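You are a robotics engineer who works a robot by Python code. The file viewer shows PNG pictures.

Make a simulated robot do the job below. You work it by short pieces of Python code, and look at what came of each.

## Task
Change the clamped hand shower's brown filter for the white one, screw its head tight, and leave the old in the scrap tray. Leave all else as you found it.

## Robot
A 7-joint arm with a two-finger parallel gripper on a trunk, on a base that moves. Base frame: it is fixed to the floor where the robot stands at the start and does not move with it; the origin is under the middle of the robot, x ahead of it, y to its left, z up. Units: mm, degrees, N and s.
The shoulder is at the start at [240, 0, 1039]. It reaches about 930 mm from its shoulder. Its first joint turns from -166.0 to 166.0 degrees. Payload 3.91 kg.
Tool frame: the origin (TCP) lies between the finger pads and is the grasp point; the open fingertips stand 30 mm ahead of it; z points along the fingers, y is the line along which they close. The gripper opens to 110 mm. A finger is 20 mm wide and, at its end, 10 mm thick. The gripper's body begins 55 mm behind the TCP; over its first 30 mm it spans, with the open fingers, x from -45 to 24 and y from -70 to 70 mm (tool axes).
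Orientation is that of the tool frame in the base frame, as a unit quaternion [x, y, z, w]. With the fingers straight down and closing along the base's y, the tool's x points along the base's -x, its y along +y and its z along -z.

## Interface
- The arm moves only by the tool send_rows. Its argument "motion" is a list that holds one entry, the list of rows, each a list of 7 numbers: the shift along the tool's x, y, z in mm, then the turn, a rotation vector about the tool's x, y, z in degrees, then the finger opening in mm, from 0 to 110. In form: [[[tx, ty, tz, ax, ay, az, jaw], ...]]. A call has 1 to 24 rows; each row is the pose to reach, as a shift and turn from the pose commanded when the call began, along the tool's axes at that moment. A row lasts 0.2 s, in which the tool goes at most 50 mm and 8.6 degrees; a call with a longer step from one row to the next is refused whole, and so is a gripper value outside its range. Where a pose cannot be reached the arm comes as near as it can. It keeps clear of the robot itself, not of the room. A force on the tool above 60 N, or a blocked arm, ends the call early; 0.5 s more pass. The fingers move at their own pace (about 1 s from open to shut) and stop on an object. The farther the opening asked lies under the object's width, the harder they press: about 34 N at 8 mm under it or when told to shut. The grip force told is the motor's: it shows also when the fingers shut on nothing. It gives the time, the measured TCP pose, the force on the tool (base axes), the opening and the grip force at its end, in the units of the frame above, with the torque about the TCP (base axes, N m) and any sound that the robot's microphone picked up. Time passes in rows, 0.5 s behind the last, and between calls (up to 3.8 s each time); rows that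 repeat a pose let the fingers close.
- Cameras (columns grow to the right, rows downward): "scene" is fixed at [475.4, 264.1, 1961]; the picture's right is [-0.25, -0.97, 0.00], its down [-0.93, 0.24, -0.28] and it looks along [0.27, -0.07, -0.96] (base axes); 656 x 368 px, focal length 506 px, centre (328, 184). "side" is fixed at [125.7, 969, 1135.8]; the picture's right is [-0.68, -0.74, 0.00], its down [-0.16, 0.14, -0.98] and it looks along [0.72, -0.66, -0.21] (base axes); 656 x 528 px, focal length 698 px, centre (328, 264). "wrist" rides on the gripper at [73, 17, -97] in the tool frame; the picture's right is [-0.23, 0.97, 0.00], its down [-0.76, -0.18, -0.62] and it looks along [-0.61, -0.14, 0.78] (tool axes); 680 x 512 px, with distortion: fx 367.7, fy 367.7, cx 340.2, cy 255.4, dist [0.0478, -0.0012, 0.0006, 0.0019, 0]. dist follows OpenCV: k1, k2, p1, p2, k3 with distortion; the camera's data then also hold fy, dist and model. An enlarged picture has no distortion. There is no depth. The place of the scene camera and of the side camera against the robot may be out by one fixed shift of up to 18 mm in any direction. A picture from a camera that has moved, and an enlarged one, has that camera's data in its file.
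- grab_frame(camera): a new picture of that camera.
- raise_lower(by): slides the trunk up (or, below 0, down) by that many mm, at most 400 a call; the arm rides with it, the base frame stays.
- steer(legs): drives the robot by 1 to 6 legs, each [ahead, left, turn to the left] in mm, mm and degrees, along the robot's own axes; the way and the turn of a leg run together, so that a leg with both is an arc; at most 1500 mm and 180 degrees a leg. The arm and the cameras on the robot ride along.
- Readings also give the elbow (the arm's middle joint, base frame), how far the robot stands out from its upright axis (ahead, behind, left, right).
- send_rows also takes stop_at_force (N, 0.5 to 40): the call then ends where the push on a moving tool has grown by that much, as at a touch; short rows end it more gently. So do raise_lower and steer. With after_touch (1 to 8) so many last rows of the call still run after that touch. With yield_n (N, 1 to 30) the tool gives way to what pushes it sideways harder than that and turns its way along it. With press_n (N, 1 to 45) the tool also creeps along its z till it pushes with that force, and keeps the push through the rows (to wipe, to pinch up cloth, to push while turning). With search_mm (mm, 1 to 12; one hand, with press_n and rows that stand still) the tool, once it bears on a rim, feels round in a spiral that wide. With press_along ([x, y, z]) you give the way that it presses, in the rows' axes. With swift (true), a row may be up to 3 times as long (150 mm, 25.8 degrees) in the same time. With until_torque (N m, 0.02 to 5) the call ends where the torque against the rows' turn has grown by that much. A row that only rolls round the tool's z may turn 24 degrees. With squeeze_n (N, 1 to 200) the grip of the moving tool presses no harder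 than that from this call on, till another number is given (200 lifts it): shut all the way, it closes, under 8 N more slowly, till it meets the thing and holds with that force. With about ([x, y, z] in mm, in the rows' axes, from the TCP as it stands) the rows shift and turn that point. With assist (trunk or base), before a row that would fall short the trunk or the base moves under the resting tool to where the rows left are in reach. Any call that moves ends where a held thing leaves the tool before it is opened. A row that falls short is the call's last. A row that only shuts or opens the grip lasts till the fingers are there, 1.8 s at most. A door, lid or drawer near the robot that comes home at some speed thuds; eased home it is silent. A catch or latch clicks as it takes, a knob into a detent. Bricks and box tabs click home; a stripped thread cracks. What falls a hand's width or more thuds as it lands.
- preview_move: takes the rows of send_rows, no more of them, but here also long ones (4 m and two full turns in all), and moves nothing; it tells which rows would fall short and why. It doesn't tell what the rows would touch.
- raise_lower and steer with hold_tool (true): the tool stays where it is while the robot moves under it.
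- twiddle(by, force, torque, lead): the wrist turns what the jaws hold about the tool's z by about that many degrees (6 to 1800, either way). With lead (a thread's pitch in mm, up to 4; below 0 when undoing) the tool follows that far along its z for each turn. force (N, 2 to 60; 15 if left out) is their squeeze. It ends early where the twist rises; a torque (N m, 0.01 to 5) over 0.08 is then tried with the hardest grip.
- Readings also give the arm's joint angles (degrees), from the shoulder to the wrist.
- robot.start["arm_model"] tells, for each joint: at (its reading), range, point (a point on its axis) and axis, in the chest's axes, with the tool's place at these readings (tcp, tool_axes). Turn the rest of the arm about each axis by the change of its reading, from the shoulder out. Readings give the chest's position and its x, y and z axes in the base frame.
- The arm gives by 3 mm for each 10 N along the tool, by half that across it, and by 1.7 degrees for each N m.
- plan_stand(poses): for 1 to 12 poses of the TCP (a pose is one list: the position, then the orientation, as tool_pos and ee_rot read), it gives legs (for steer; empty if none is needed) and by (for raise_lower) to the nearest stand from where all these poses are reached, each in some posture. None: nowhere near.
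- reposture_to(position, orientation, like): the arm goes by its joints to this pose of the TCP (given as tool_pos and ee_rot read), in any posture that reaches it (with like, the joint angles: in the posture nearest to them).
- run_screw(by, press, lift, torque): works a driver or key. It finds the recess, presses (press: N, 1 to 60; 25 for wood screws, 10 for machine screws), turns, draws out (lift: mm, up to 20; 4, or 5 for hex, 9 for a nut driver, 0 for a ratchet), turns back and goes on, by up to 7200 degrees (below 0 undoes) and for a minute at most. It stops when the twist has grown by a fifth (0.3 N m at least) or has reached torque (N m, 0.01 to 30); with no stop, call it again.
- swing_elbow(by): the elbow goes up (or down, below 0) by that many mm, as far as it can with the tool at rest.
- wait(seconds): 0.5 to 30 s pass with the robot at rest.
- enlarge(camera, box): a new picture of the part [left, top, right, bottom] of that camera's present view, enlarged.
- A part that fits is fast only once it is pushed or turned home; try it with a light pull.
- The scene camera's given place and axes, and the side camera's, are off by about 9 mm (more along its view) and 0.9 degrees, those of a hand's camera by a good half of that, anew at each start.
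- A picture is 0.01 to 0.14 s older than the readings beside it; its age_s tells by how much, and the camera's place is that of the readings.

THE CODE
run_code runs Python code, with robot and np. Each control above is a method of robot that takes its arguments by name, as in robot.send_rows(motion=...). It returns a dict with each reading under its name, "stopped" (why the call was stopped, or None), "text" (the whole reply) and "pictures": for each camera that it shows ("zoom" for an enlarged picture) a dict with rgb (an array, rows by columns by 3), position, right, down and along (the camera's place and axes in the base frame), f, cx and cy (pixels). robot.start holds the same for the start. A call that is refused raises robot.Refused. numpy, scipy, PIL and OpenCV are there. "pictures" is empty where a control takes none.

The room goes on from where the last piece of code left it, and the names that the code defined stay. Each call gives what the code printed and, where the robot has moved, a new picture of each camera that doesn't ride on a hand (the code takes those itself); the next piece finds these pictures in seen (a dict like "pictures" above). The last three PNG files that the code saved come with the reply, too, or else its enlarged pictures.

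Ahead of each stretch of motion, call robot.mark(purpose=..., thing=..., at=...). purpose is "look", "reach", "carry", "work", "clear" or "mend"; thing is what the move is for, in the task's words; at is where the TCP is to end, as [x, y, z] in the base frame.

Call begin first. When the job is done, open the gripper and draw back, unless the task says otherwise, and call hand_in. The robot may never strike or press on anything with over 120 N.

Request:
begin()

```text
The code runs in /workdir/runs/start0.
time: 0.0
tool_pos: [388.5, -284.5, 1071.3]
ee_rot: [0.0, 1.0, 0.0, 0.0]
ft_force: [-0.9, 0.0, 0.7]
torque: [-0.01, 0.01, 0.01]
opening: 110.1
grasp_force: 0.0
joint angles: [-5.2, 107.3, 57.3, 124.1, 56.3, 105.0, 51.3]
elbow: [578.6, 1.3, 1161.2]
trunk travel left (down, up): [-554.0, 128.0]
robot x, y, heading: [-0.9, 1.6, 0.1]
stands out: [656.0, 340.0, 340.0, 355.0]
chest position: [140.7, -0.4, 1040.3]
chest axes: [[1.0, 0.0, 0.0], [0.0, 1.0, 0.0], [0.0, 0.0, 1.0]]
at 0 s; pictures: scene, side
```

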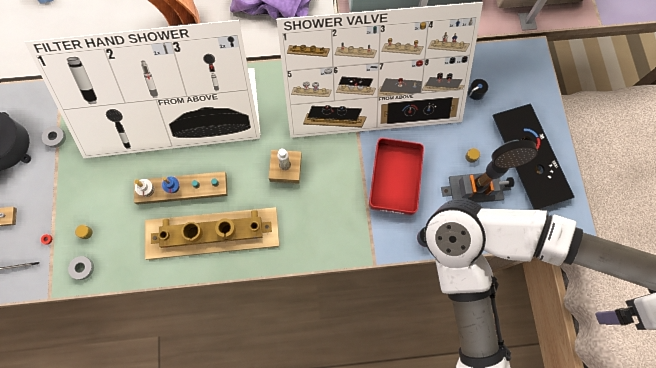

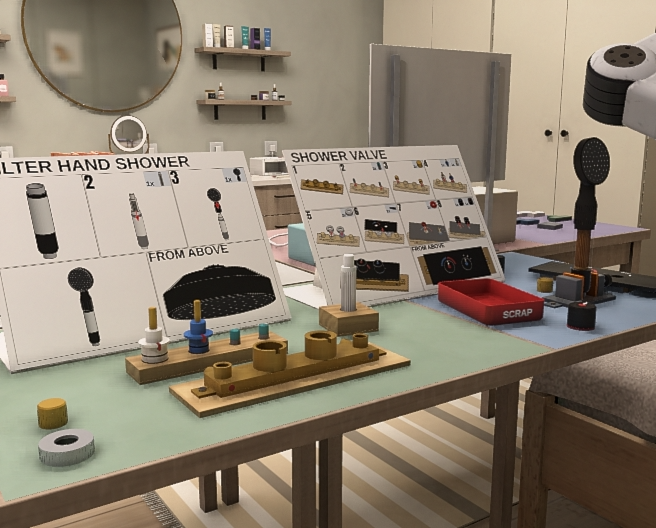

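```python
from PIL import Image
import json
print(robot.start.keys())
print(robot.start['arm_model'])
def sv(p,name):
    Image.fromarray(np.asarray(p['rgb']).astype(np.uint8)).save(name)
def zoom(cam,box,name):
    r=robot.enlarge(camera=cam,box=box); p=r['pictures']['zoom']; sv(p,name)
    print(name,p['rgb'].shape,{k:(np.round(v,4).tolist() if not isinstance(v,str) else v) for k,v in p.items() if k!='rgb'})
    return p
z1=zoom('side',[520,120,656,340],'a.png')
z2=zoom('scene',[430,110,570,220],'b.png')
z3=zoom('side',[0,140,300,380],'c.png')
```

```text
dict_keys(['stopped', 'text', 'time', 'tool_pos', 'ee_rot', 'ft_force', 'torque', 'opening', 'grasp_force', 'joint angles', 'elbow', 'trunk travel left (down, up)', 'robot x, y, heading', 'stands out', 'chest position', 'chest axes', 'pictures', 'arm_model'])
{'at': [-5.2, 107.34, 57.31, 124.14, 56.29, 105.04, 51.33], 'range': [[-164.0, 164.0], [-66.0, 124.0], [-147.0, 147.0], [2.0, 147.0], [-164.0, 164.0], [-115.0, 115.0], [-172.0, 172.0]], 'point': [[100.0, 0.0, 100.0], [100.0, 0.0, 0.0], [202.7, 9.3, 32.2], [439.3, 1.0, 125.5], [395.9, -100.2, 174.3], [248.2, -284.9, 237.8], [248.2, -284.9, 167.8]], 'axis': [[0.0, 0.0, -1.0], [0.0906, -0.9959, 0.0], [0.9507, 0.0864, 0.298], [0.2986, -0.5152, -0.8033], [-0.6031, -0.7543, 0.2595], [0.781, -0.6245, 0.0001], [0.0, -0.0001, -1.0]], 'slides': [False, False, False, False, False, False, False], 'tcp': [248.2, -284.9, 32.8], 'tool_axes': [[-1.0, -0.0004, 0.0], [-0.0004, 1.0, -0.0001], [0.0, -0.0001, -1.0]]}
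a.png (528, 656, 3) {'position': [125.7, 969.0, 1135.8], 'right': [-0.6752, -0.7376, 0.0], 'down': [-0.1575, 0.1442, -0.9769], 'along': [0.7206, -0.6596, -0.2136], 'f': 1674.9, 'cx': -131.2, 'cy': 345.6, 'age_s': 0.038}
b.png (368, 656, 3) {'position': [475.4, 264.1, 1961.0], 'right': [-0.2539, -0.9672, 0.0], 'down': [-0.9285, 0.2437, -0.2803], 'along': [0.2711, -0.0712, -0.9599], 'f': 1691.2, 'cx': -247.4, 'cy': 247.6, 'age_s': 0.038}
c.png (528, 656, 3) {'position': [125.7, 969.0, 1135.8], 'right': [-0.6752, -0.7376, 0.0], 'down': [-0.1575, 0.1442, -0.9769], 'along': [0.7206, -0.6596, -0.2136], 'f': 1526.0, 'cx': 717.2, 'cy': 272.7, 'age_s': 0.038}
at 0 s; pictures: a.png, b.png, c.png
```

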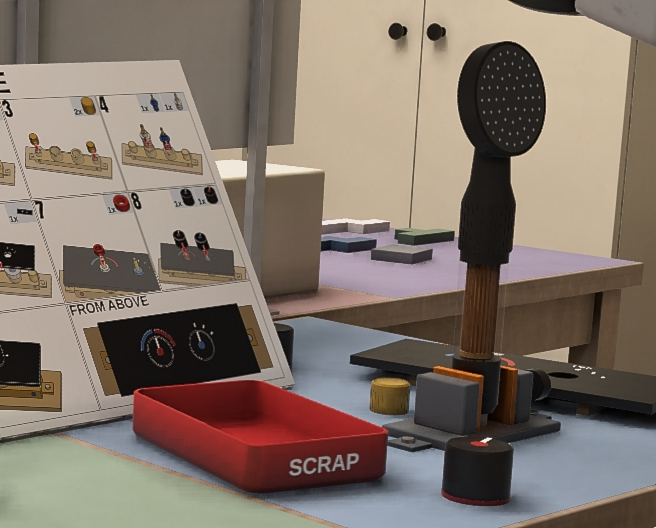

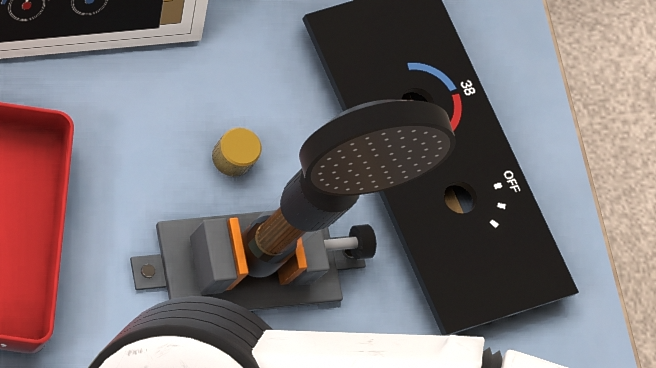

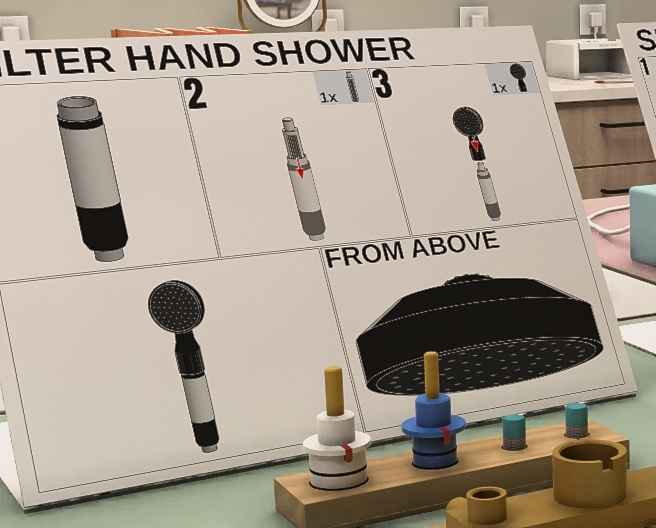

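```python
z1=zoom('side',[90,160,200,260],'a.png')
z2=zoom('side',[295,245,405,340],'b.png')
z3=zoom('side',[0,165,110,270],'c.png')
```

```text
a.png (528, 656, 3) {'position': [125.7, 969.0, 1135.8], 'right': [-0.6752, -0.7376, 0.0], 'down': [-0.1575, 0.1442, -0.9769], 'along': [0.7206, -0.6596, -0.2136], 'f': 3684.7, 'cx': 1294.2, 'cy': 549.1, 'age_s': 0.038}
b.png (528, 656, 3) {'position': [125.7, 969.0, 1135.8], 'right': [-0.6752, -0.7376, 0.0], 'down': [-0.1575, 0.1442, -0.9769], 'along': [0.7206, -0.6596, -0.2136], 'f': 3878.7, 'cx': 205.7, 'cy': 105.6, 'age_s': 0.038}
c.png (528, 656, 3) {'position': [125.7, 969.0, 1135.8], 'right': [-0.6752, -0.7376, 0.0], 'down': [-0.1575, 0.1442, -0.9769], 'along': [0.7206, -0.6596, -0.2136], 'f': 3509.3, 'cx': 1649.4, 'cy': 497.8, 'age_s': 0.038}
at 0 s; pictures: a.png, b.png, c.png
```

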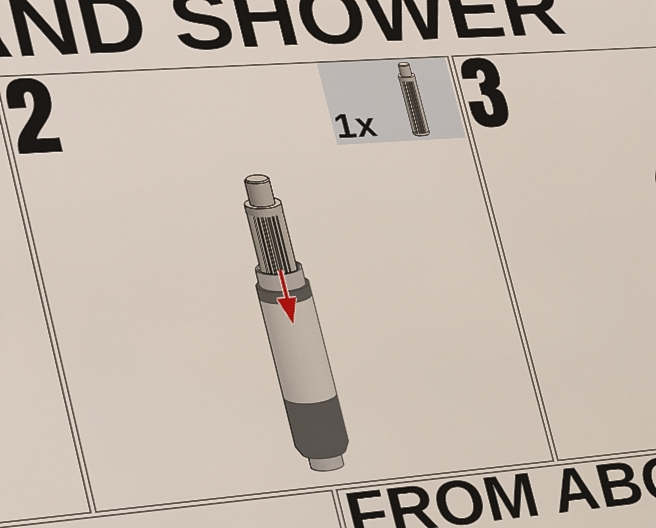

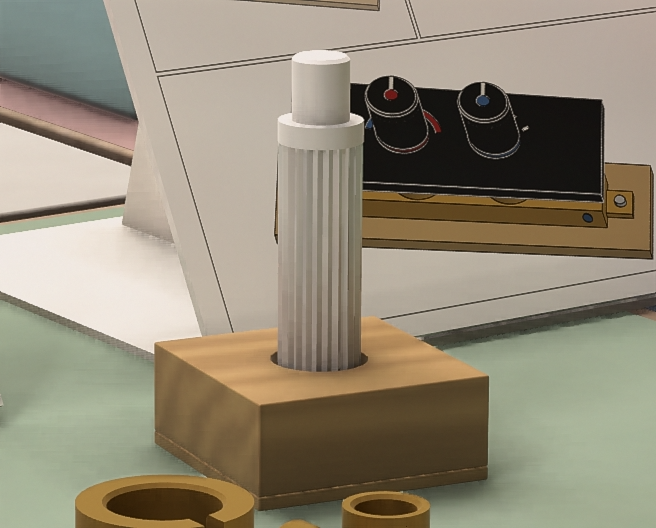

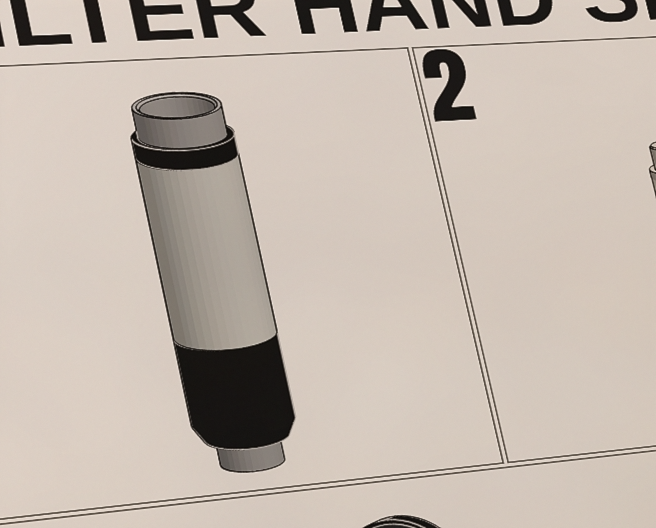

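```python
z4=zoom('side',[535,130,645,230],'a.png')
z5=zoom('side',[535,210,645,310],'b.png')
z6=zoom('side',[165,160,265,260],'c.png')
```

```text
a.png (528, 656, 3) {'position': [125.7, 969.0, 1135.8], 'right': [-0.6752, -0.7376, 0.0], 'down': [-0.1575, 0.1442, -0.9769], 'along': [0.7206, -0.6596, -0.2136], 'f': 3684.7, 'cx': -1055.4, 'cy': 707.5, 'age_s': 0.038}
b.png (528, 656, 3) {'position': [125.7, 969.0, 1135.8], 'right': [-0.6752, -0.7376, 0.0], 'down': [-0.1575, 0.1442, -0.9769], 'along': [0.7206, -0.6596, -0.2136], 'f': 3684.7, 'cx': -1055.4, 'cy': 285.1, 'age_s': 0.038}
c.png (528, 656, 3) {'position': [125.7, 969.0, 1135.8], 'right': [-0.6752, -0.7376, 0.0], 'down': [-0.1575, 0.1442, -0.9769], 'along': [0.7206, -0.6596, -0.2136], 'f': 3684.7, 'cx': 924.6, 'cy': 549.1, 'age_s': 0.038}
at 0 s; pictures: a.png, b.png, c.png
```

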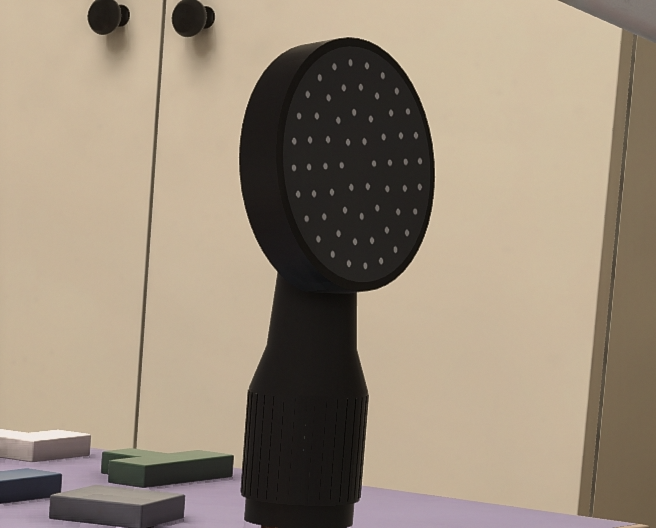

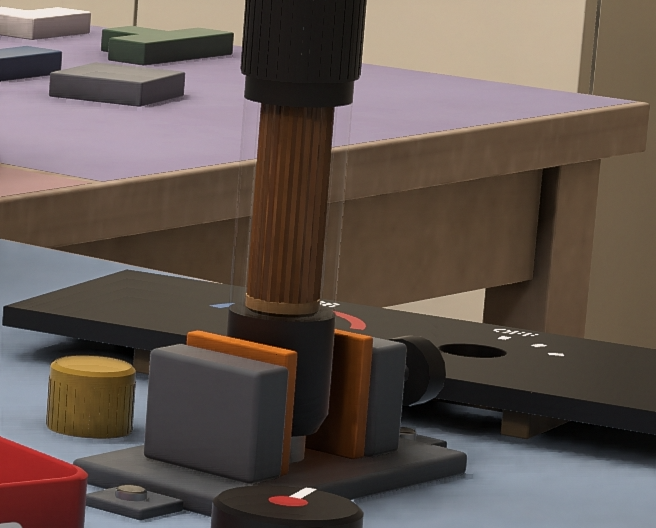

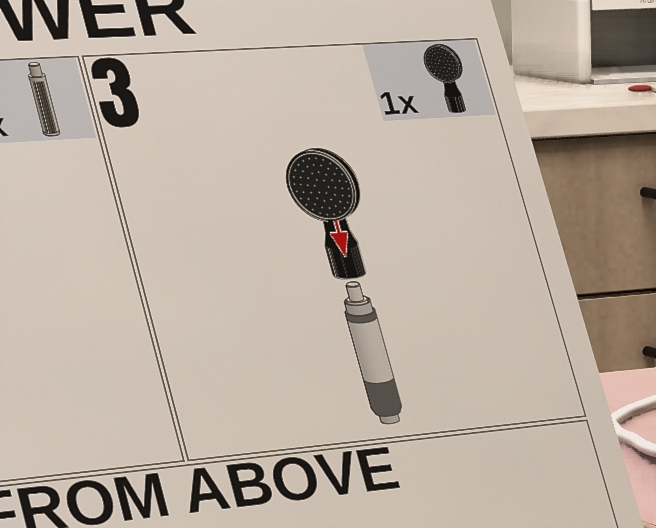

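```python
z7=zoom('scene',[235,135,345,197],'a.png')
z8=zoom('scene',[440,135,560,205],'b.png')
z9=zoom('scene',[330,120,500,270],'c.png')
```

```text
a.png (368, 656, 3) {'position': [475.4, 264.1, 1961.0], 'right': [-0.2539, -0.9672, 0.0], 'down': [-0.9285, 0.2437, -0.2803], 'along': [0.2711, -0.0712, -0.9599], 'f': 3000.6, 'cx': 553.5, 'cy': 290.8, 'age_s': 0.038}
b.png (368, 656, 3) {'position': [475.4, 264.1, 1961.0], 'right': [-0.2539, -0.9672, 0.0], 'down': [-0.9285, 0.2437, -0.2803], 'along': [0.2711, -0.0712, -0.9599], 'f': 2657.7, 'cx': -576.2, 'cy': 257.6, 'age_s': 0.038}
c.png (368, 656, 3) {'position': [475.4, 264.1, 1961.0], 'right': [-0.2539, -0.9672, 0.0], 'down': [-0.9285, 0.2437, -0.2803], 'along': [0.2711, -0.0712, -0.9599], 'f': 1240.2, 'cx': 114.6, 'cy': 157.0, 'age_s': 0.038}
at 0 s; pictures: a.png, b.png, c.png
```

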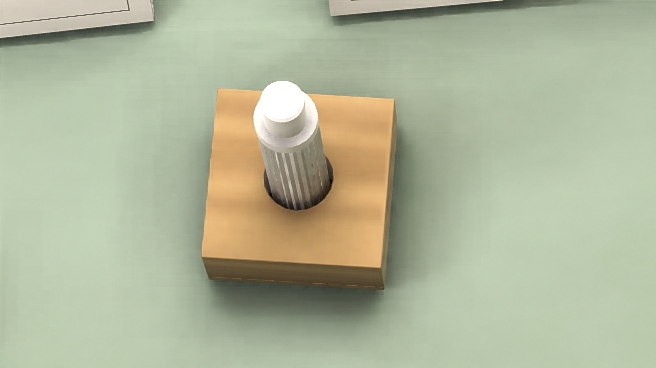

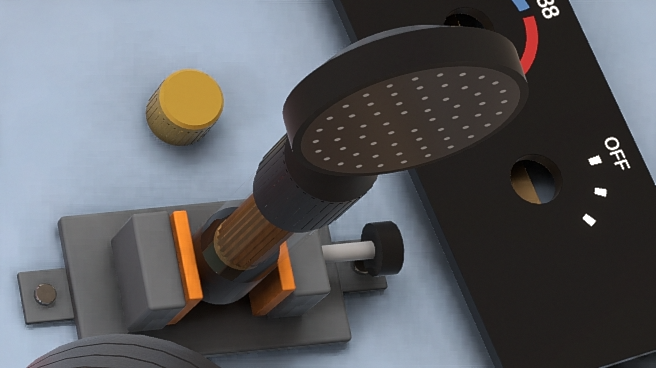

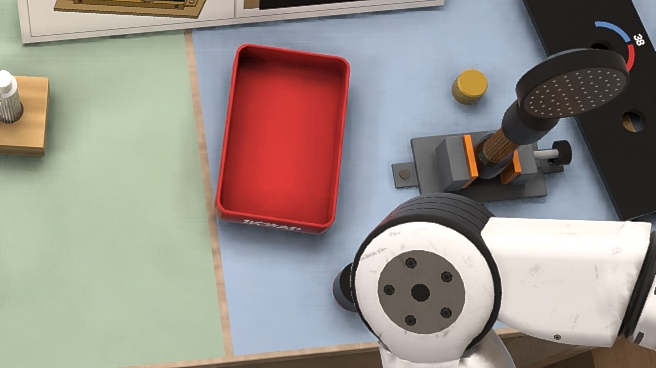

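```python
from scipy.spatial.transform import Rotation as Rot
np.set_printoptions(precision=2,suppress=True)
def ray(p,u,v):
    d=np.array(p['along'])+np.array(p['right'])*(u-p['cx'])/p['f']+np.array(p['down'])*(v-p['cy'])/p['f']
    return np.array(p['position'],float),d/np.linalg.norm(d)
def tri(*obs):
    A=np.zeros((3,3));b=np.zeros(3);rs=[ray(*o) for o in obs]
    for o,d in rs:
        M=np.eye(3)-np.outer(d,d);A+=M;b+=M@o
    x=np.linalg.solve(A,b)
    return x,[round(float(np.linalg.norm(np.cross(x-o,d))),1) for o,d in rs]
def proj(p,X):
    d=np.array(X,float)-np.array(p['position']);z=d@np.array(p['along'])
    return np.array([p['cx']+p['f']*(d@np.array(p['right']))/z,p['cy']+p['f']*(d@np.array(p['down']))/z])
def onz(p,u,v,z):
    o,d=ray(p,u,v);return o+d*(z-o[2])/d[2]
print('white top',tri((z2,321,57),(z7,282,101)))
print('block corners')
print(tri((z2,260,405),(z7,202,257)))
print(tri((z2,489,376),(z7,382,267)))
print(tri((z2,155,342),(z7,218,89)))
print(tri((z2,260,510),(z7,209,280)))
print(tri((z2,487,479),(z7,384,290)))
print('gold cap top',tri((z5,92,366),(z8,190,97)))
print('vice bolt',tri((z5,131,490),(z8,44,294)))
print('face centre',tri((z4,357,164),(z8,412,117)))
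print('face top dot',tri((z4,350,62),(z8,446,72)))
```

```text
white top (array([858.62, 262.14, 927.85]), [4.5, 4.5])
block corners
(array([834.7 , 306.93, 845.25]), [4.7, 4.7])
(array([814.03, 241.  , 844.14]), [3.7, 3.7])
(array([900.76, 285.11, 844.46]), [5.1, 5.1])
(array([833.89, 307.56, 816.94]), [4.6, 4.6])
(array([813.24, 241.98, 815.71]), [3.7, 3.7])
gold cap top (array([ 778.97, -172.38,  833.01]), [0.3, 0.3])
vice bolt (array([711.39, -83.97, 818.48]), [0.1, 0.1])
face centre (array([ 693.13, -161.05, 1054.33]), [1.2, 1.2])
face top dot (array([ 698.71, -163.31, 1086.06]), [1.8, 1.8])
at 0 s; pictures: none, as the robot has not moved
```

```python
za=zoom('scene',[160,90,260,150],'a.png')
r=robot.grab_frame(camera='wrist'); w0=r['pictures']['wrist']; sv(w0,'b.png'); print({k:v for k,v in w0.items() if k!='rgb'})
zb=zoom('scene',[570,280,656,350],'c.png')
print(r['text'])
```

```text
a.png (368, 656, 3) {'position': [475.4, 264.1, 1961.0], 'right': [-0.2539, -0.9672, 0.0], 'down': [-0.9285, 0.2437, -0.2803], 'along': [0.2711, -0.0712, -0.9599], 'f': 3100.6, 'cx': 1051.7, 'cy': 576.5, 'age_s': 0.038}
{'position': array([ 316.9, -266.2, 1169.3]), 'right': array([0.23, 0.97, 0.  ]), 'down': array([ 0.76, -0.18,  0.62]), 'along': array([ 0.61, -0.14, -0.78]), 'f': 367.7, 'cx': 340.2, 'cy': 255.4, 'fy': 367.7, 'dist': array([ 0.05, -0.  ,  0.  ,  0.  ,  0.  ]), 'model': 'radial', 'age_s': 0.018}
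c.png (368, 656, 3) {'position': [475.4, 264.1, 1961.0], 'right': [-0.2539, -0.9672, 0.0], 'down': [-0.9285, 0.2437, -0.2803], 'along': [0.2711, -0.0712, -0.9599], 'f': 2657.7, 'cx': -1068.3, 'cy': -504.7, 'age_s': 0.038}
taken
at 0 s; pictures: a.png, b.png, c.png
```

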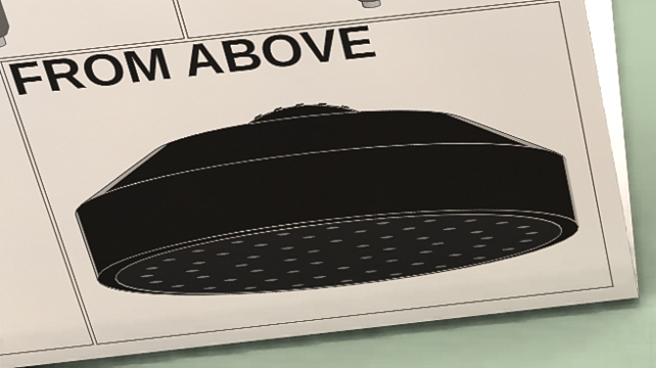

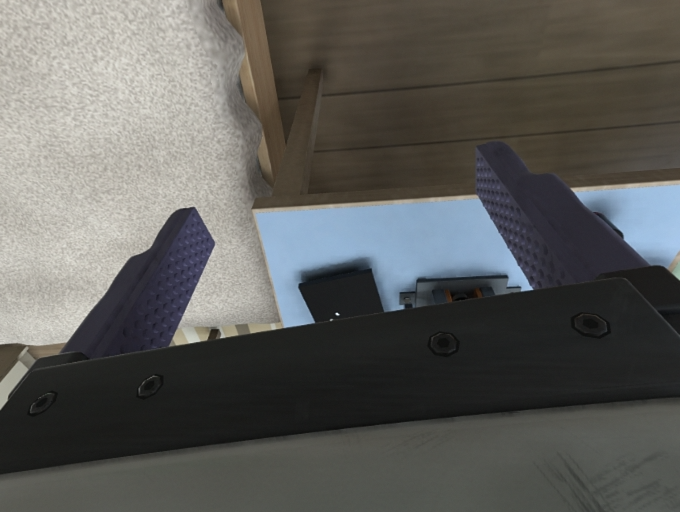

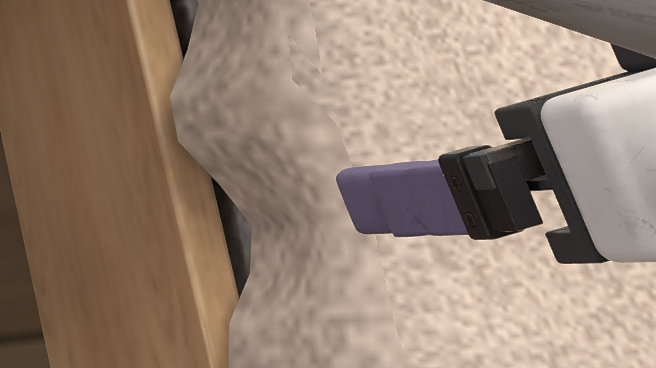

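```python
import cv2
from scipy import ndimage as ni
from scipy.optimize import least_squares
def bright(p,name,g=0.45,crop=None,s=1):
    a=(255*(np.asarray(p['rgb'])/255.)**g).astype(np.uint8)
    if crop: a=a[crop[1]:crop[3],crop[0]:crop[2]]
    if s!=1: a=cv2.resize(a,None,fx=s,fy=s,interpolation=cv2.INTER_CUBIC)
    Image.fromarray(a).save(name)
def dots(p,ell,th=18):
    g=np.asarray(p['rgb']).astype(np.float32).mean(2)
    t=cv2.morphologyEx(g,cv2.MORPH_TOPHAT,np.ones((11,11)))
    m=np.zeros(g.shape,np.uint8);cv2.ellipse(m,ell,1,-1)
    l,n=ni.label((t>th)&(m>0))
    out=[]
    for i in range(1,n+1):
        if (l==i).sum()>=6:
            c=ni.center_of_mass(t*(l==i));out.append([c[1]+.5,c[0]+.5])
    return np.array(out)
d4=dots(z4,((357,164),(140,222),-4));d8=dots(z8,((412,117),(220,82),-16))
print(len(d4),len(d8))
bright(z4,'a.png',crop=(200,20,480,528),s=2);bright(z8,'b.png',crop=(150,0,560,340),s=2);bright(z5,'c.png',crop=(140,0,460,500),s=2)
```

```text
60 60
at 0 s; pictures: a.png, b.png, c.png
```

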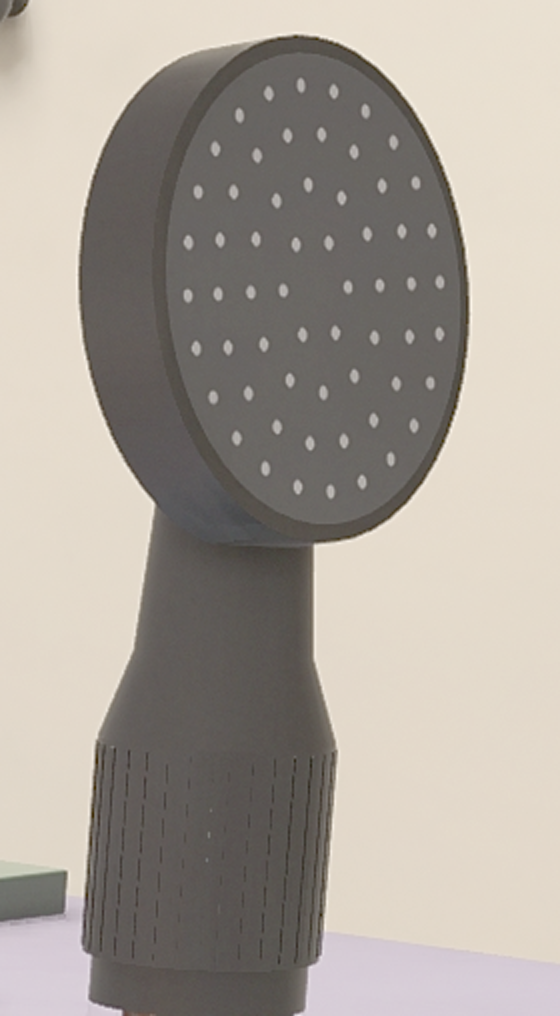

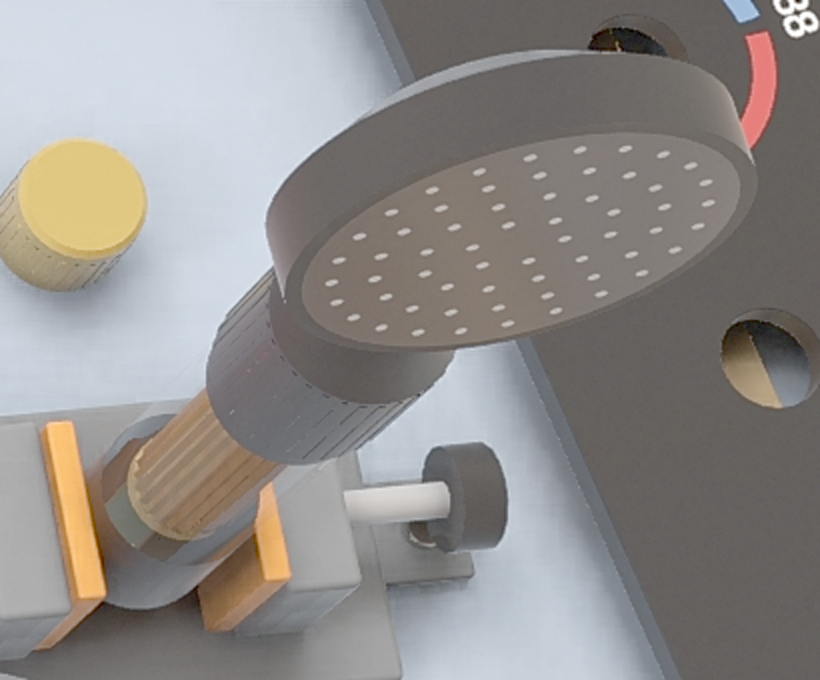

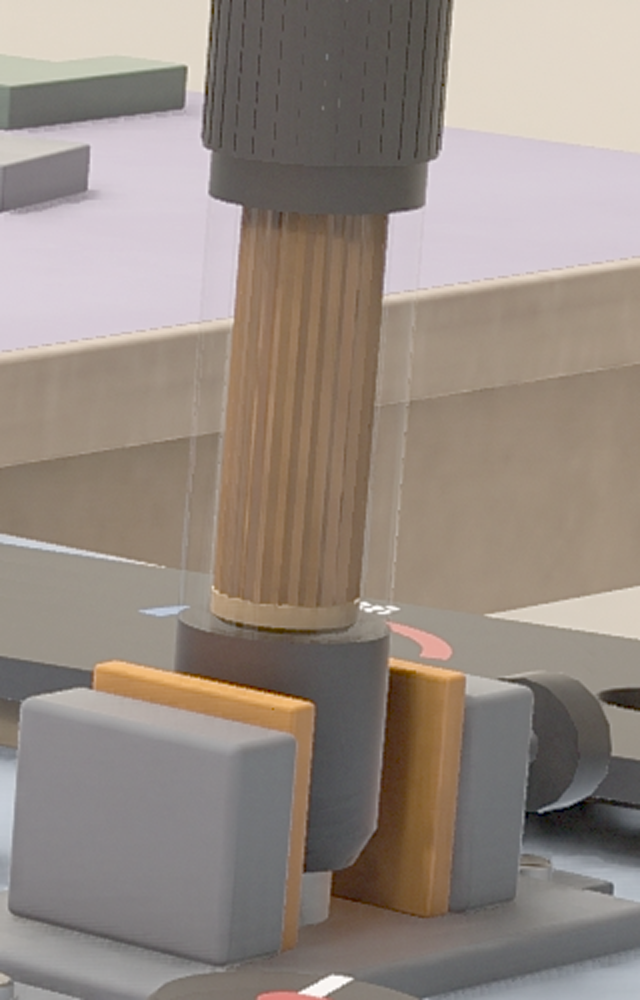

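```python
def projN(p,X):
    d=np.atleast_2d(np.array(X,float))-np.array(p['position']);z=d@np.array(p['along'])
    return np.stack([p['cx']+p['f']*(d@np.array(p['right']))/z,p['cy']+p['f']*(d@np.array(p['down']))/z],1)
pat=np.array([[k*np.cos(2*np.pi*i/(6*k)),k*np.sin(2*np.pi*i/(6*k))] for k in (1,2,3,4) for i in range(6*k)])
def faceaxes(yaw,tilt):
    y,t=np.radians([yaw,tilt])
    n=np.array([np.cos(y)*np.cos(t),np.sin(y)*np.cos(t),np.sin(t)]);h=np.array([-np.sin(y),np.cos(y),0]);v=np.cross(n,h)
    return n,h,v
def facepts(c,yaw,tilt,s):
    n,h,v=faceaxes(yaw,tilt);return np.array(c)+s*(pat[:,:1]*h+pat[:,1:]*v)
c0,e=tri((z4,*d4.mean(0)),(z8,*d8.mean(0)));print(c0,e)
def nn(P,D):
    dd=np.linalg.norm(P[:,None]-D[None],axis=2);j=dd.argmin(1);return (P-D[j]).ravel()
for p,D in((z4,d4),(z8,d8)):
    best=None
    for y0 in (170,180,190):
        def res(x):
            P=projN(p,facepts(c0,x[0],x[1],x[2]));P=P-P.mean(0)+D.mean(0);return nn(P,D)
        s=least_squares(res,[y0,11,8])
        if best is None or s.cost<best.cost:best=s
    print(best.x,np.sqrt(2*best.cost/120))
# axis from silhouettes
def hline(p,u,v):
    o,d=ray(p,u,v);n=np.array([-d[1],d[0]]);n/=np.linalg.norm(n);return n,n@o[:2]
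def axisfit(obs):
    # obs: (pic,u,v,sign,group)
    gs=sorted(set(o[4] for o in obs));A=[];b=[]
    for p,u,v,s,g in obs:
        n,c=hline(p,u,v);row=list(n)+[0]*len(gs);row[2+gs.index(g)]=s;A.append(row);b.append(c)
    x=np.linalg.lstsq(np.array(A),np.array(b),rcond=None)[0];return x,gs,np.array(A)@x-b
obs=[(z4,200+96/2,20+745/2,1,'col'),(z4,200+337/2,20+755/2,-1,'col'),(z4,200+81/2,20+945/2,1,'col'),(z4,200+322/2,20+955/2,-1,'col'),
(z5,140+209/2,190/2,1,'h'),(z5,140+425/2,200/2,-1,'h'),(z5,140+177/2,625/2,1,'h'),(z5,140+390/2,635/2,-1,'h'),
(z5,140+241/2,215/2,1,'f'),(z5,140+387/2,220/2,-1,'f'),
(z8,150+222/2,328/2,1,'col'),(z8,150+385/2,428/2,-1,'col'),(z8,150+205/2,391/2,1,'f'),(z8,150+278/2,464/2,-1,'f')]
x,gs,rs=axisfit(obs);print(x,gs,rs);AX=x[:2]
def zat(p,u,v,xy):
    o,d=ray(p,u,v);t=((np.array(xy)-o[:2])@d[:2])/(d[:2]@d[:2]);return (o+t*d)[2]
print('top',zat(z4,350,38,AX),'collar top',zat(z4,200+216/2,20+745/2,AX),'collar bottom',zat(z4,200+201/2,20+955/2,AX),'ring bottom',zat(z5,140+317/2,199/2,AX),'base top',zat(z5,140+283/2,622/2,AX))
WF=np.array([858.6,262.1])
print('white: top',zat(z2,321,57,WF),'shoulder',zat(z2,321,120,WF),'cap low',zat(z2,321,142,WF),'blocktop',zat(z2,320,359,WF))
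dist=(np.array([858.6,262.1,900])-z2['position'])@z2['along'];print('stem d',58*dist/z2['f'],'body d',86*dist/z2['f'],'hole',98*dist/z2['f'])
for nm,a,b in [('tray',(216,212),None),('tray',(334,228),None),('tray',(351,58),None),('tray',(237,43),None)]:
    print(nm,onz(z9,*a,845))
```

```text
[ 691.97 -159.58 1054.32] [1.4, 1.4]
[171.28  10.22   8.09] 0.6073678466570546
[170.91  10.09   8.32] 0.6756641822056252
[ 731.71 -214.29   19.72   11.8    17.38] ['col', 'f', 'h'] [ 0.14 -0.8   0.17 -0.55 -0.27 -0.25 -0.08 -0.1  -0.36 -0.46  0.54  2.19
 -0.14 -0.04]
top 1091.5646908394408 collar top 972.9087882853289 collar bottom 936.8489244896397 ring bottom 928.4016666574369 base top 854.1588452932925
white: top 926.5873138083475 shoulder 909.2999742149137 cap low 903.2341793735175 blocktop 842.5839845466082
stem d 15.622868455925955 body d 23.16494288292469 hole 26.39726049449558
tray [715.47 104.02 845.  ]
tray [673.26   2.98 845.  ]
tray [828.73 -63.27 845.  ]
tray [871.31  38.23 845.  ]
at 0 s; pictures: none, as the robot has not moved
```

```python
def circ(c,r,n=360):
    a=np.linspace(0,2*np.pi,n,endpoint=False);return np.array(c)+r*np.stack([np.cos(a),np.sin(a),0*a],1)
pts8=[(207,372),(213,400),(232,432),(262,455),(300,463),(332,458)]
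for z in (935,940,945,950):
    P=np.array([onz(z8,150+u/2,v/2,z)[:2] for u,v in pts8])
    s=least_squares(lambda x:np.linalg.norm(P-x[:2],axis=1)-19,[705,-160]);print(z,s.x,s.fun,zat(z4,200+201/2,20+955/2,s.x))
print(tri((z4,200+201/2,20+955/2),(z8,150+302/2,368/2)))
```

```text
935 [ 703.92 -162.93] [-0.33 -0.19  0.22  0.47 -0.04 -0.48] 945.5858994777949
940 [ 702.87 -160.94] [-0.36 -0.19  0.23  0.48 -0.04 -0.51] 945.9225845649528
945 [ 701.83 -158.95] [-0.38 -0.19  0.25  0.5  -0.04 -0.53] 946.2592908129626
950 [ 700.78 -156.96] [-0.4  -0.19  0.27  0.51 -0.03 -0.55] 946.5960185421884
(array([ 702.91, -158.99,  946.17]), [0.5, 0.5])
at 0 s; pictures: none, as the robot has not moved
```

```python
wl=zoom('wrist',[110,190,270,360],'a.png'); wr=zoom('wrist',[440,125,600,295],'b.png')
S=robot.start
def pose(r): return np.array(r['tool_pos'],float),Rot.from_quat(r['ee_rot'])
P0,R0=pose(S)
np.set_printoptions(precision=4,suppress=True)
print(R0.inv().apply(wl['position']-P0),R0.inv().apply([wl['right'],wl['down'],wl['along']]),w0['dist'])
np.set_printoptions(precision=2,suppress=True)
for p,y in((wl,-55),(wr,55)):
    print(projN(p,P0+R0.apply([[10,y,30],[-10,y,30],[10,y,0],[-10,y,0]])))
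AM=S['arm_model']
def fk(q,chest=None):
    T=np.eye(4);pts=[]
    for i in range(7):
        a=np.array(AM['axis'][i]);a=a/np.linalg.norm(a);p=np.array(AM['point'][i]);Rm=Rot.from_rotvec(a*np.radians(q[i]-AM['at'][i])).as_matrix()
        pts.append((T@np.r_[p,1])[:3])
        M=np.eye(4);M[:3,:3]=Rm;M[:3,3]=p-Rm@p;T=T@M
    return (T@np.r_[AM['tcp'],1])[:3],T[:3,:3]@np.array(AM['tool_axes']).T,np.array(pts)
RD=Rot.from_quat([0,1,0,0])
def Ryaw(y): return Rot.from_euler('z',y,degrees=True)*RD
def rel(Pc,Rc,P,R,j): return list(map(float,np.r_[Rc.inv().apply(np.array(P)-Pc),(Rc.inv()*R).as_rotvec(degrees=True),j]))
print(robot.preview_move(motion=[[rel(P0,R0,[600,-150,1150],Ryaw(-9),110),rel(P0,R0,[703,-159,1140],Ryaw(-9),110),rel(P0,R0,[703,-159,1060],Ryaw(-9),110)]]))
print(robot.plan_stand(poses=[[703,-159,1060]+list(Ryaw(-9).as_quat()),[858,262,942]+list(Ryaw(20).as_quat()),[858,262,1000]+list(Ryaw(20).as_quat())]))
```

```text
a.png (513, 680, 3) {'position': [316.9, -266.2, 1169.3], 'right': [0.2261, 0.9741, 0.0003], 'down': [0.7616, -0.177, 0.6234], 'along': [0.6073, -0.1407, -0.782], 'f': 1114.5, 'cx': 789.7, 'cy': 197.7, 'age_s': 0.018}
b.png (513, 680, 3) {'position': [316.9, -266.2, 1169.3], 'right': [0.2261, 0.9741, 0.0003], 'down': [0.7616, -0.177, 0.6234], 'along': [0.6073, -0.1407, -0.782], 'f': 1119.7, 'cx': -195.6, 'cy': 393.2, 'age_s': 0.018}
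[ 71.6  18.3 -98. ] [[-0.2261  0.9741 -0.0003]
 [-0.7616 -0.177  -0.6234]
 [-0.6073 -0.1407  0.782 ]] [ 0.0478 -0.0012  0.0006  0.0019  0.    ]
[[356.08  47.61]
 [420.51 165.13]
 [274.36 186.9 ]
 [357.13 312.23]]
[[224.38  60.05]
 [224.12 206.09]
 [314.96 180.59]
 [305.56 342.85]]
{'stopped': None, 'text': 'every row is in reach', 'every row is in reach': '', 'pictures': {}}
{'stopped': None, 'text': 'legs: [[150.0, 0.0, 0.0]]\nby: 0.0', 'legs': [[150.0, 0.0, 0.0]], 'by': 0.0, 'pictures': {}}
at 0 s; pictures: scene, side, a.png, b.png
```

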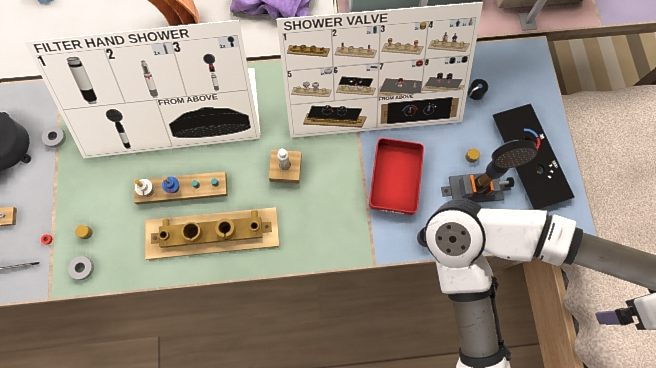

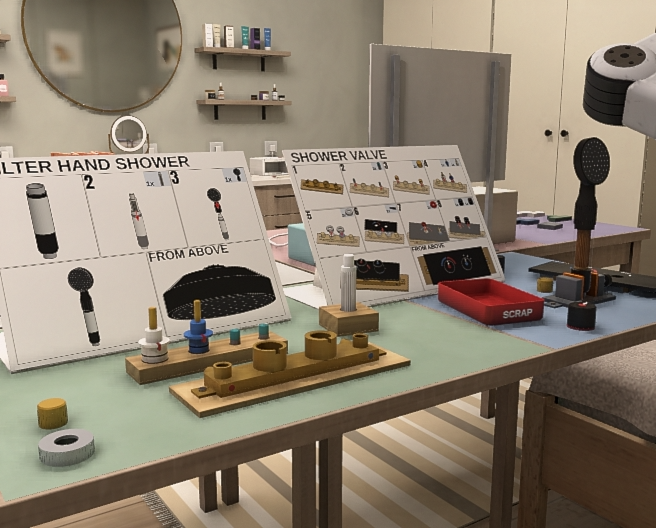

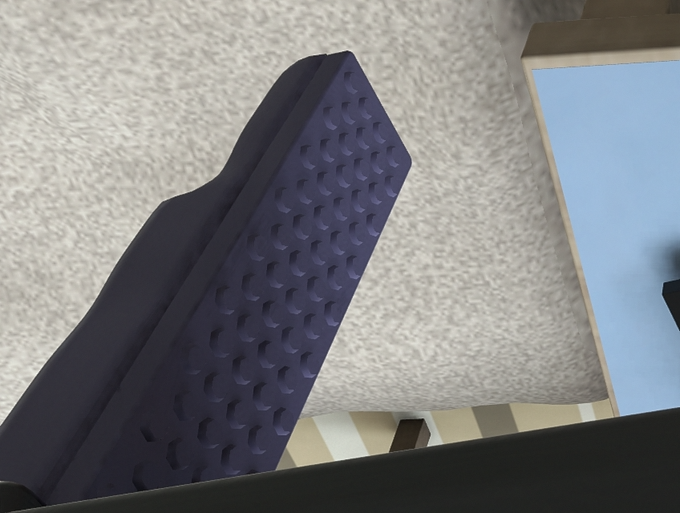

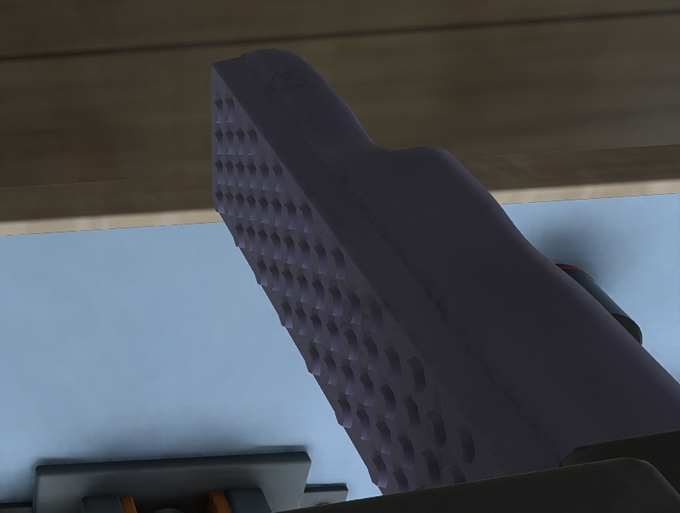

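```python
def pv(*ps):
    r=robot.preview_move(motion=[[rel(P0,R0,p,Ryaw(y),110) for p,y in ps]]);print(r['text'])
pv(([703,-159,1140],-9),([858,262,1010],0),([858,262,940],0))
pv(([703,-159,1140],-9),([858,262,1010],20),([858,262,940],20),([858,262,1030],20))
sc=S['pictures']['scene'];sd=S['pictures']['side']
for nm,u,v in [('table front L',50,299),('front mid',375,266),('front R',594,256),('back R',546,37),('sign2 L',291,138),('sign2 R',464,122),('sign1 R',260,138),('sign1 L',82,158),('plate',535,209),('plate',574,197),('plate',493,114),('valve R near',277,246),('valve R far',276,208)]:
    print(nm,onz(sc,u,v,815))
print('knob',onz(sd,581,326,815))
print('sign2 top L',tri((sc,277,18),(sd,282,150)),'sign2 top R',tri((sc,483,2),(sd,458,145)),'sign1 top R',tri((sc,239,21),(sd,243,151)))
print('tray rim',tri((sd,484,311),(z9,217,214)),tri((sd,544,299),(z9,333,228)))
```

```text
would fall short: row 2, 3 (row 2: joint 7 at its end (1 is at the shoulder); short by 40.0 mm and 1.0 degrees; another posture of the arm reaches the last pose; with assist the robot looks for a place from which the rows are in reach)
every row is in reach
table front L [698.74 841.94 815.  ]
front mid [585.83 125.5  815.  ]
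front R [ 481.41 -361.09  815.  ]
back R [1038.51 -465.44  815.  ]
sign2 L [934.31 236.4  815.  ]
sign2 R [ 867.51 -183.28  815.  ]
sign1 R [953.41 309.15 815.  ]
sign1 L [1011.64  733.11  815.  ]
plate [ 618.05 -271.63  815.  ]
plate [ 621.94 -370.59  815.  ]
plate [ 869.56 -259.27  815.  ]
valve R near [686.13 328.96 815.  ]
valve R far [773.48 311.04 815.  ]
knob [618.92  -7.31 815.  ]
sign2 top L (array([1086.32,  205.16, 1072.57]), [5.8, 5.8]) sign2 top R (array([1021.2 , -210.35, 1068.64]), [2.5, 2.5]) sign1 top R (array([1097.8 ,  280.23, 1073.63]), [6.5, 6.5])
tray rim (array([716.53, 104.02, 839.38]), [2.2, 2.2]) (array([674.51,   5.66, 848.75]), [1.9, 1.9])
at 0 s; pictures: scene, side
```

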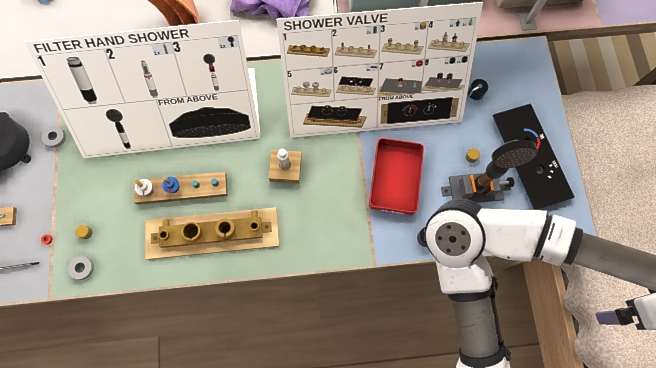

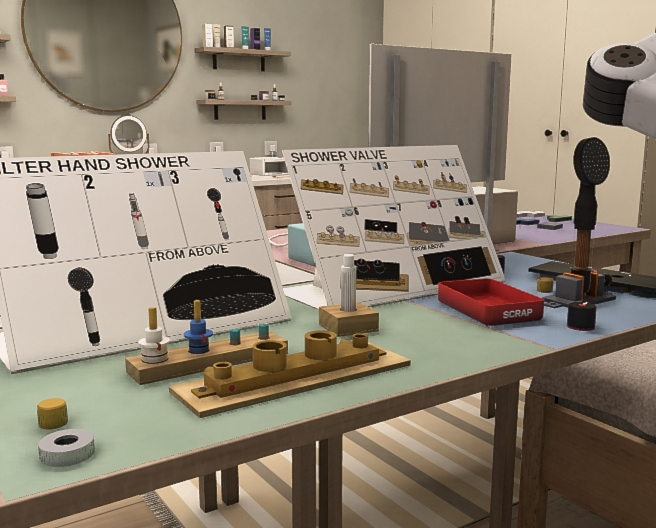

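```python
from scipy.spatial.transform import Slerp
from math import comb
ST={'P':np.array([389.1,-284.3,1072.2]),'R':RD,'J':110.0}
LOG=[]
def yawof(R):
    x=R.apply([-1,0,0]);return np.degrees(np.arctan2(x[1],x[0]))
def show(r):
    print(r['text']);print('cmd',ST['P'],'yaw %.1f'%yawof(ST['R']))
def send(poses,**kw):
    rows=[rel(ST['P'],ST['R'],p,R,j) for p,R,j in poses]
    r=robot.send_rows(motion=[rows],**kw)
    if r['stopped'] is None:
        ST['P']=np.array(poses[-1][0],float);ST['R']=poses[-1][1]
    else:
        ST['P'],ST['R']=pose(r)
    ST['J']=poses[-1][2]
    LOG.append((ST['P'].copy(),ST['R'],{k:v for k,v in r.items() if k!='pictures'}))
    return r
def curve(pts,rad):
    # polyline with rounded corners
    pts=[np.array(p,float) for p in pts];out=[pts[0]]
    rads=rad if hasattr(rad,'__len__') else [rad]*len(pts)
    for i in range(1,len(pts)-1):
        a,b,c=pts[i-1],pts[i],pts[i+1];la,lc=np.linalg.norm(a-b),np.linalg.norm(c-b)
        ra=min(rads[i-1],la*(1 if i==1 else .5));rc=min(rads[i-1],lc*(1 if i==len(pts)-2 else .5))
        p,q=b+(a-b)*ra/la,b+(c-b)*rc/lc
        out+=[(1-t)**2*p+2*t*(1-t)*b+t*t*q for t in np.linspace(0,1,20)]
    out.append(pts[-1]);out=np.array(out)
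    s=np.r_[0,np.cumsum(np.linalg.norm(np.diff(out,axis=0),axis=1))]
    return out,s
def ease(t,a=0.3):
    v=1/(1-a)
    return np.where(t<a,v*t*t/(2*a),np.where(t>1-a,1-v*(1-t)**2/(2*a),v*(t-a/2)))
def plan(wps,R=None,jaw=None,step=40,astep=8,rad=40,rwin=(0,1),jwin=(0,1),nmin=2):
    R=ST['R'] if R is None else R; jaw=ST['J'] if jaw is None else jaw
    C,s=curve([ST['P']]+list(wps),rad);rv=(ST['R'].inv()*R).as_rotvec()
    for n in range(nmin,200):
        u=ease(np.arange(0,n+1)/n)
        P=np.stack([np.interp(u*s[-1],s,C[:,k]) for k in range(3)],1)
        w=np.clip((u-rwin[0])/(rwin[1]-rwin[0]),0,1);wj=np.clip((u-jwin[0])/(jwin[1]-jwin[0]),0,1)
        if np.linalg.norm(np.diff(P,axis=0),axis=1).max()<=step and np.diff(w).max()*np.degrees(np.linalg.norm(rv))<=astep:break
    return [(P[i],ST['R']*Rot.from_rotvec(rv*w[i]),float(ST['J']+(jaw-ST['J'])*wj[i])) for i in range(1,n+1)]
def go(wps,R=None,jaw=None,kw={},**k):
    ps=plan(wps,R,jaw,**k);print(len(ps),'rows')
    while ps:
        r=send(ps[:24],**kw);ps=ps[24:]
        if r['stopped']:break
    return r
def wrist(name='w.png'):
    p=robot.grab_frame(camera='wrist')['pictures']['wrist'];sv(p,name);return p
def zoom(cam,box,name=None):
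    p=robot.enlarge(camera=cam,box=[int(b) for b in box])['pictures']['zoom']
    if name: sv(p,name)
    p['cmd']=(ST['P'].copy(),ST['R']);p['cam']=cam
    return p
robot.mark(purpose='reach',thing="hand shower's head",at=[703,-159,1060])
r=go([[560,-165,1135],[640,-149,1135]],Ryaw(-9),rad=80);show(r)
w1=wrist('a.png');print(w1['position'],ST['R'].inv().apply(w1['position']-ST['P']))
v1=zoom('wrist',[180,70,500,310],'b.png')
```

```text
11 rows
time: 2.6
tool_pos: [639.7, -148.6, 1135.1]
ee_rot: [0.078, 0.997, -0.001, -0.003]
ft_force: [-0.3, -0.4, 0.0]
torque: [-0.01, 0.02, 0.0]
opening: 110.1
grasp_force: 0.1
joint angles: [-34.6, 112.1, 62.1, 98.6, 61.5, 111.8, 113.7]
elbow: [527.9, 160.0, 1189.0]
joints allow a turn about the tool's z of: [60.0, -290.0]
trunk travel left (down, up): [-554.0, 128.0]
robot x, y, heading: [-0.9, 1.6, 0.1]
stands out: [688.0, 340.0, 340.0, 340.0]
chest position: [140.7, -0.4, 1040.5]
chest axes: [[1.0, 0.0, -0.0001], [0.0, 1.0, 0.0], [0.0001, 0.0, 1.0]]
cmd [ 640. -149. 1135.] yaw -9.0
[ 571.7 -120.2 1232.7] [ 71.96  17.76 -97.7 ]
at 3 s; pictures: scene, side, a.png, b.png
```

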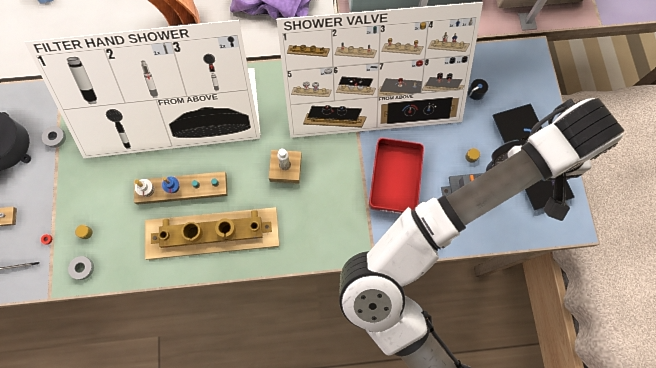

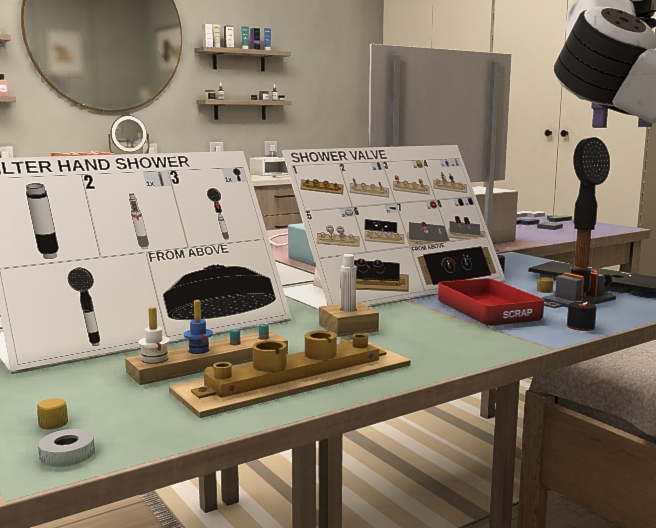

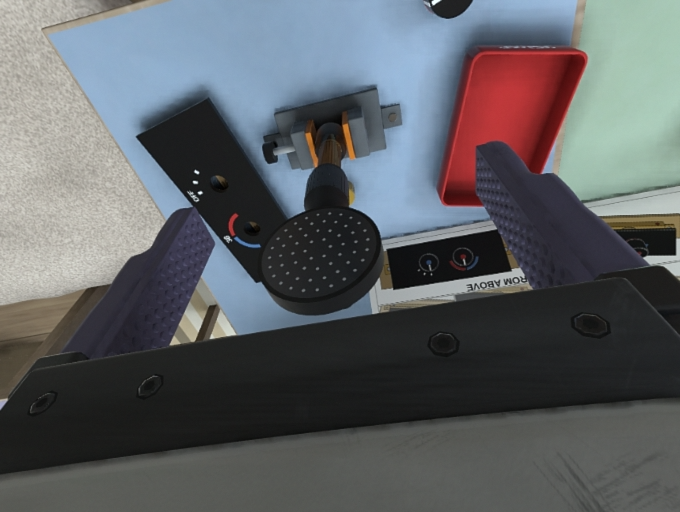

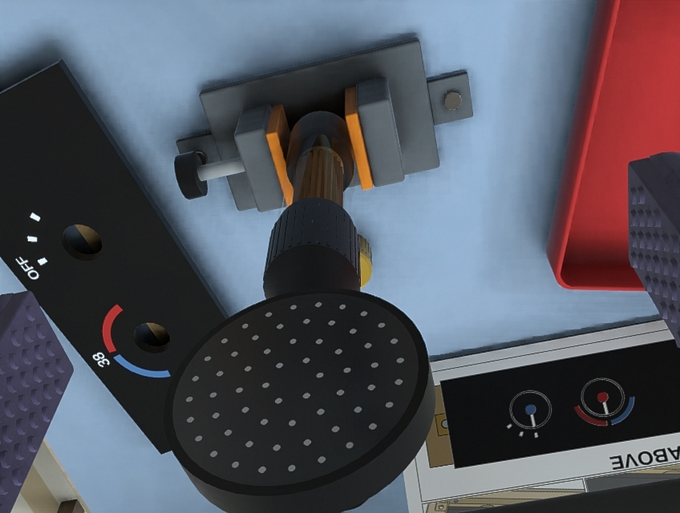

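```python
s1=zoom('side',[560,85,656,165],'a.png')
v2=zoom('wrist',[245,190,405,320],'b.png')
v3=zoom('wrist',[255,80,410,215]);bright(v3,'c.png',g=.6,s=1.5)
Pm,Rm=pose(r)
for y in(-55,55,-65,65):
    print(y,projN(s1,ST['P']+ST['R'].apply([[10,y,30],[-10,y,30]])).ravel())
print(ST['R'].inv().apply([v1['right'],v1['down'],v1['along']])*100)
```

```text
-55 [634.92 302.36 560.52 300.55]
55 [360.44 309.4  286.09 307.39]
-65 [658.46 301.75 584.08 299.96]
65 [333.98 310.08 259.66 308.05]
[[-22.78  97.36   0.43]
 [-76.38 -17.61 -62.09]
 [-60.38 -14.47  78.39]]
at 3 s; pictures: a.png, b.png, c.png
```

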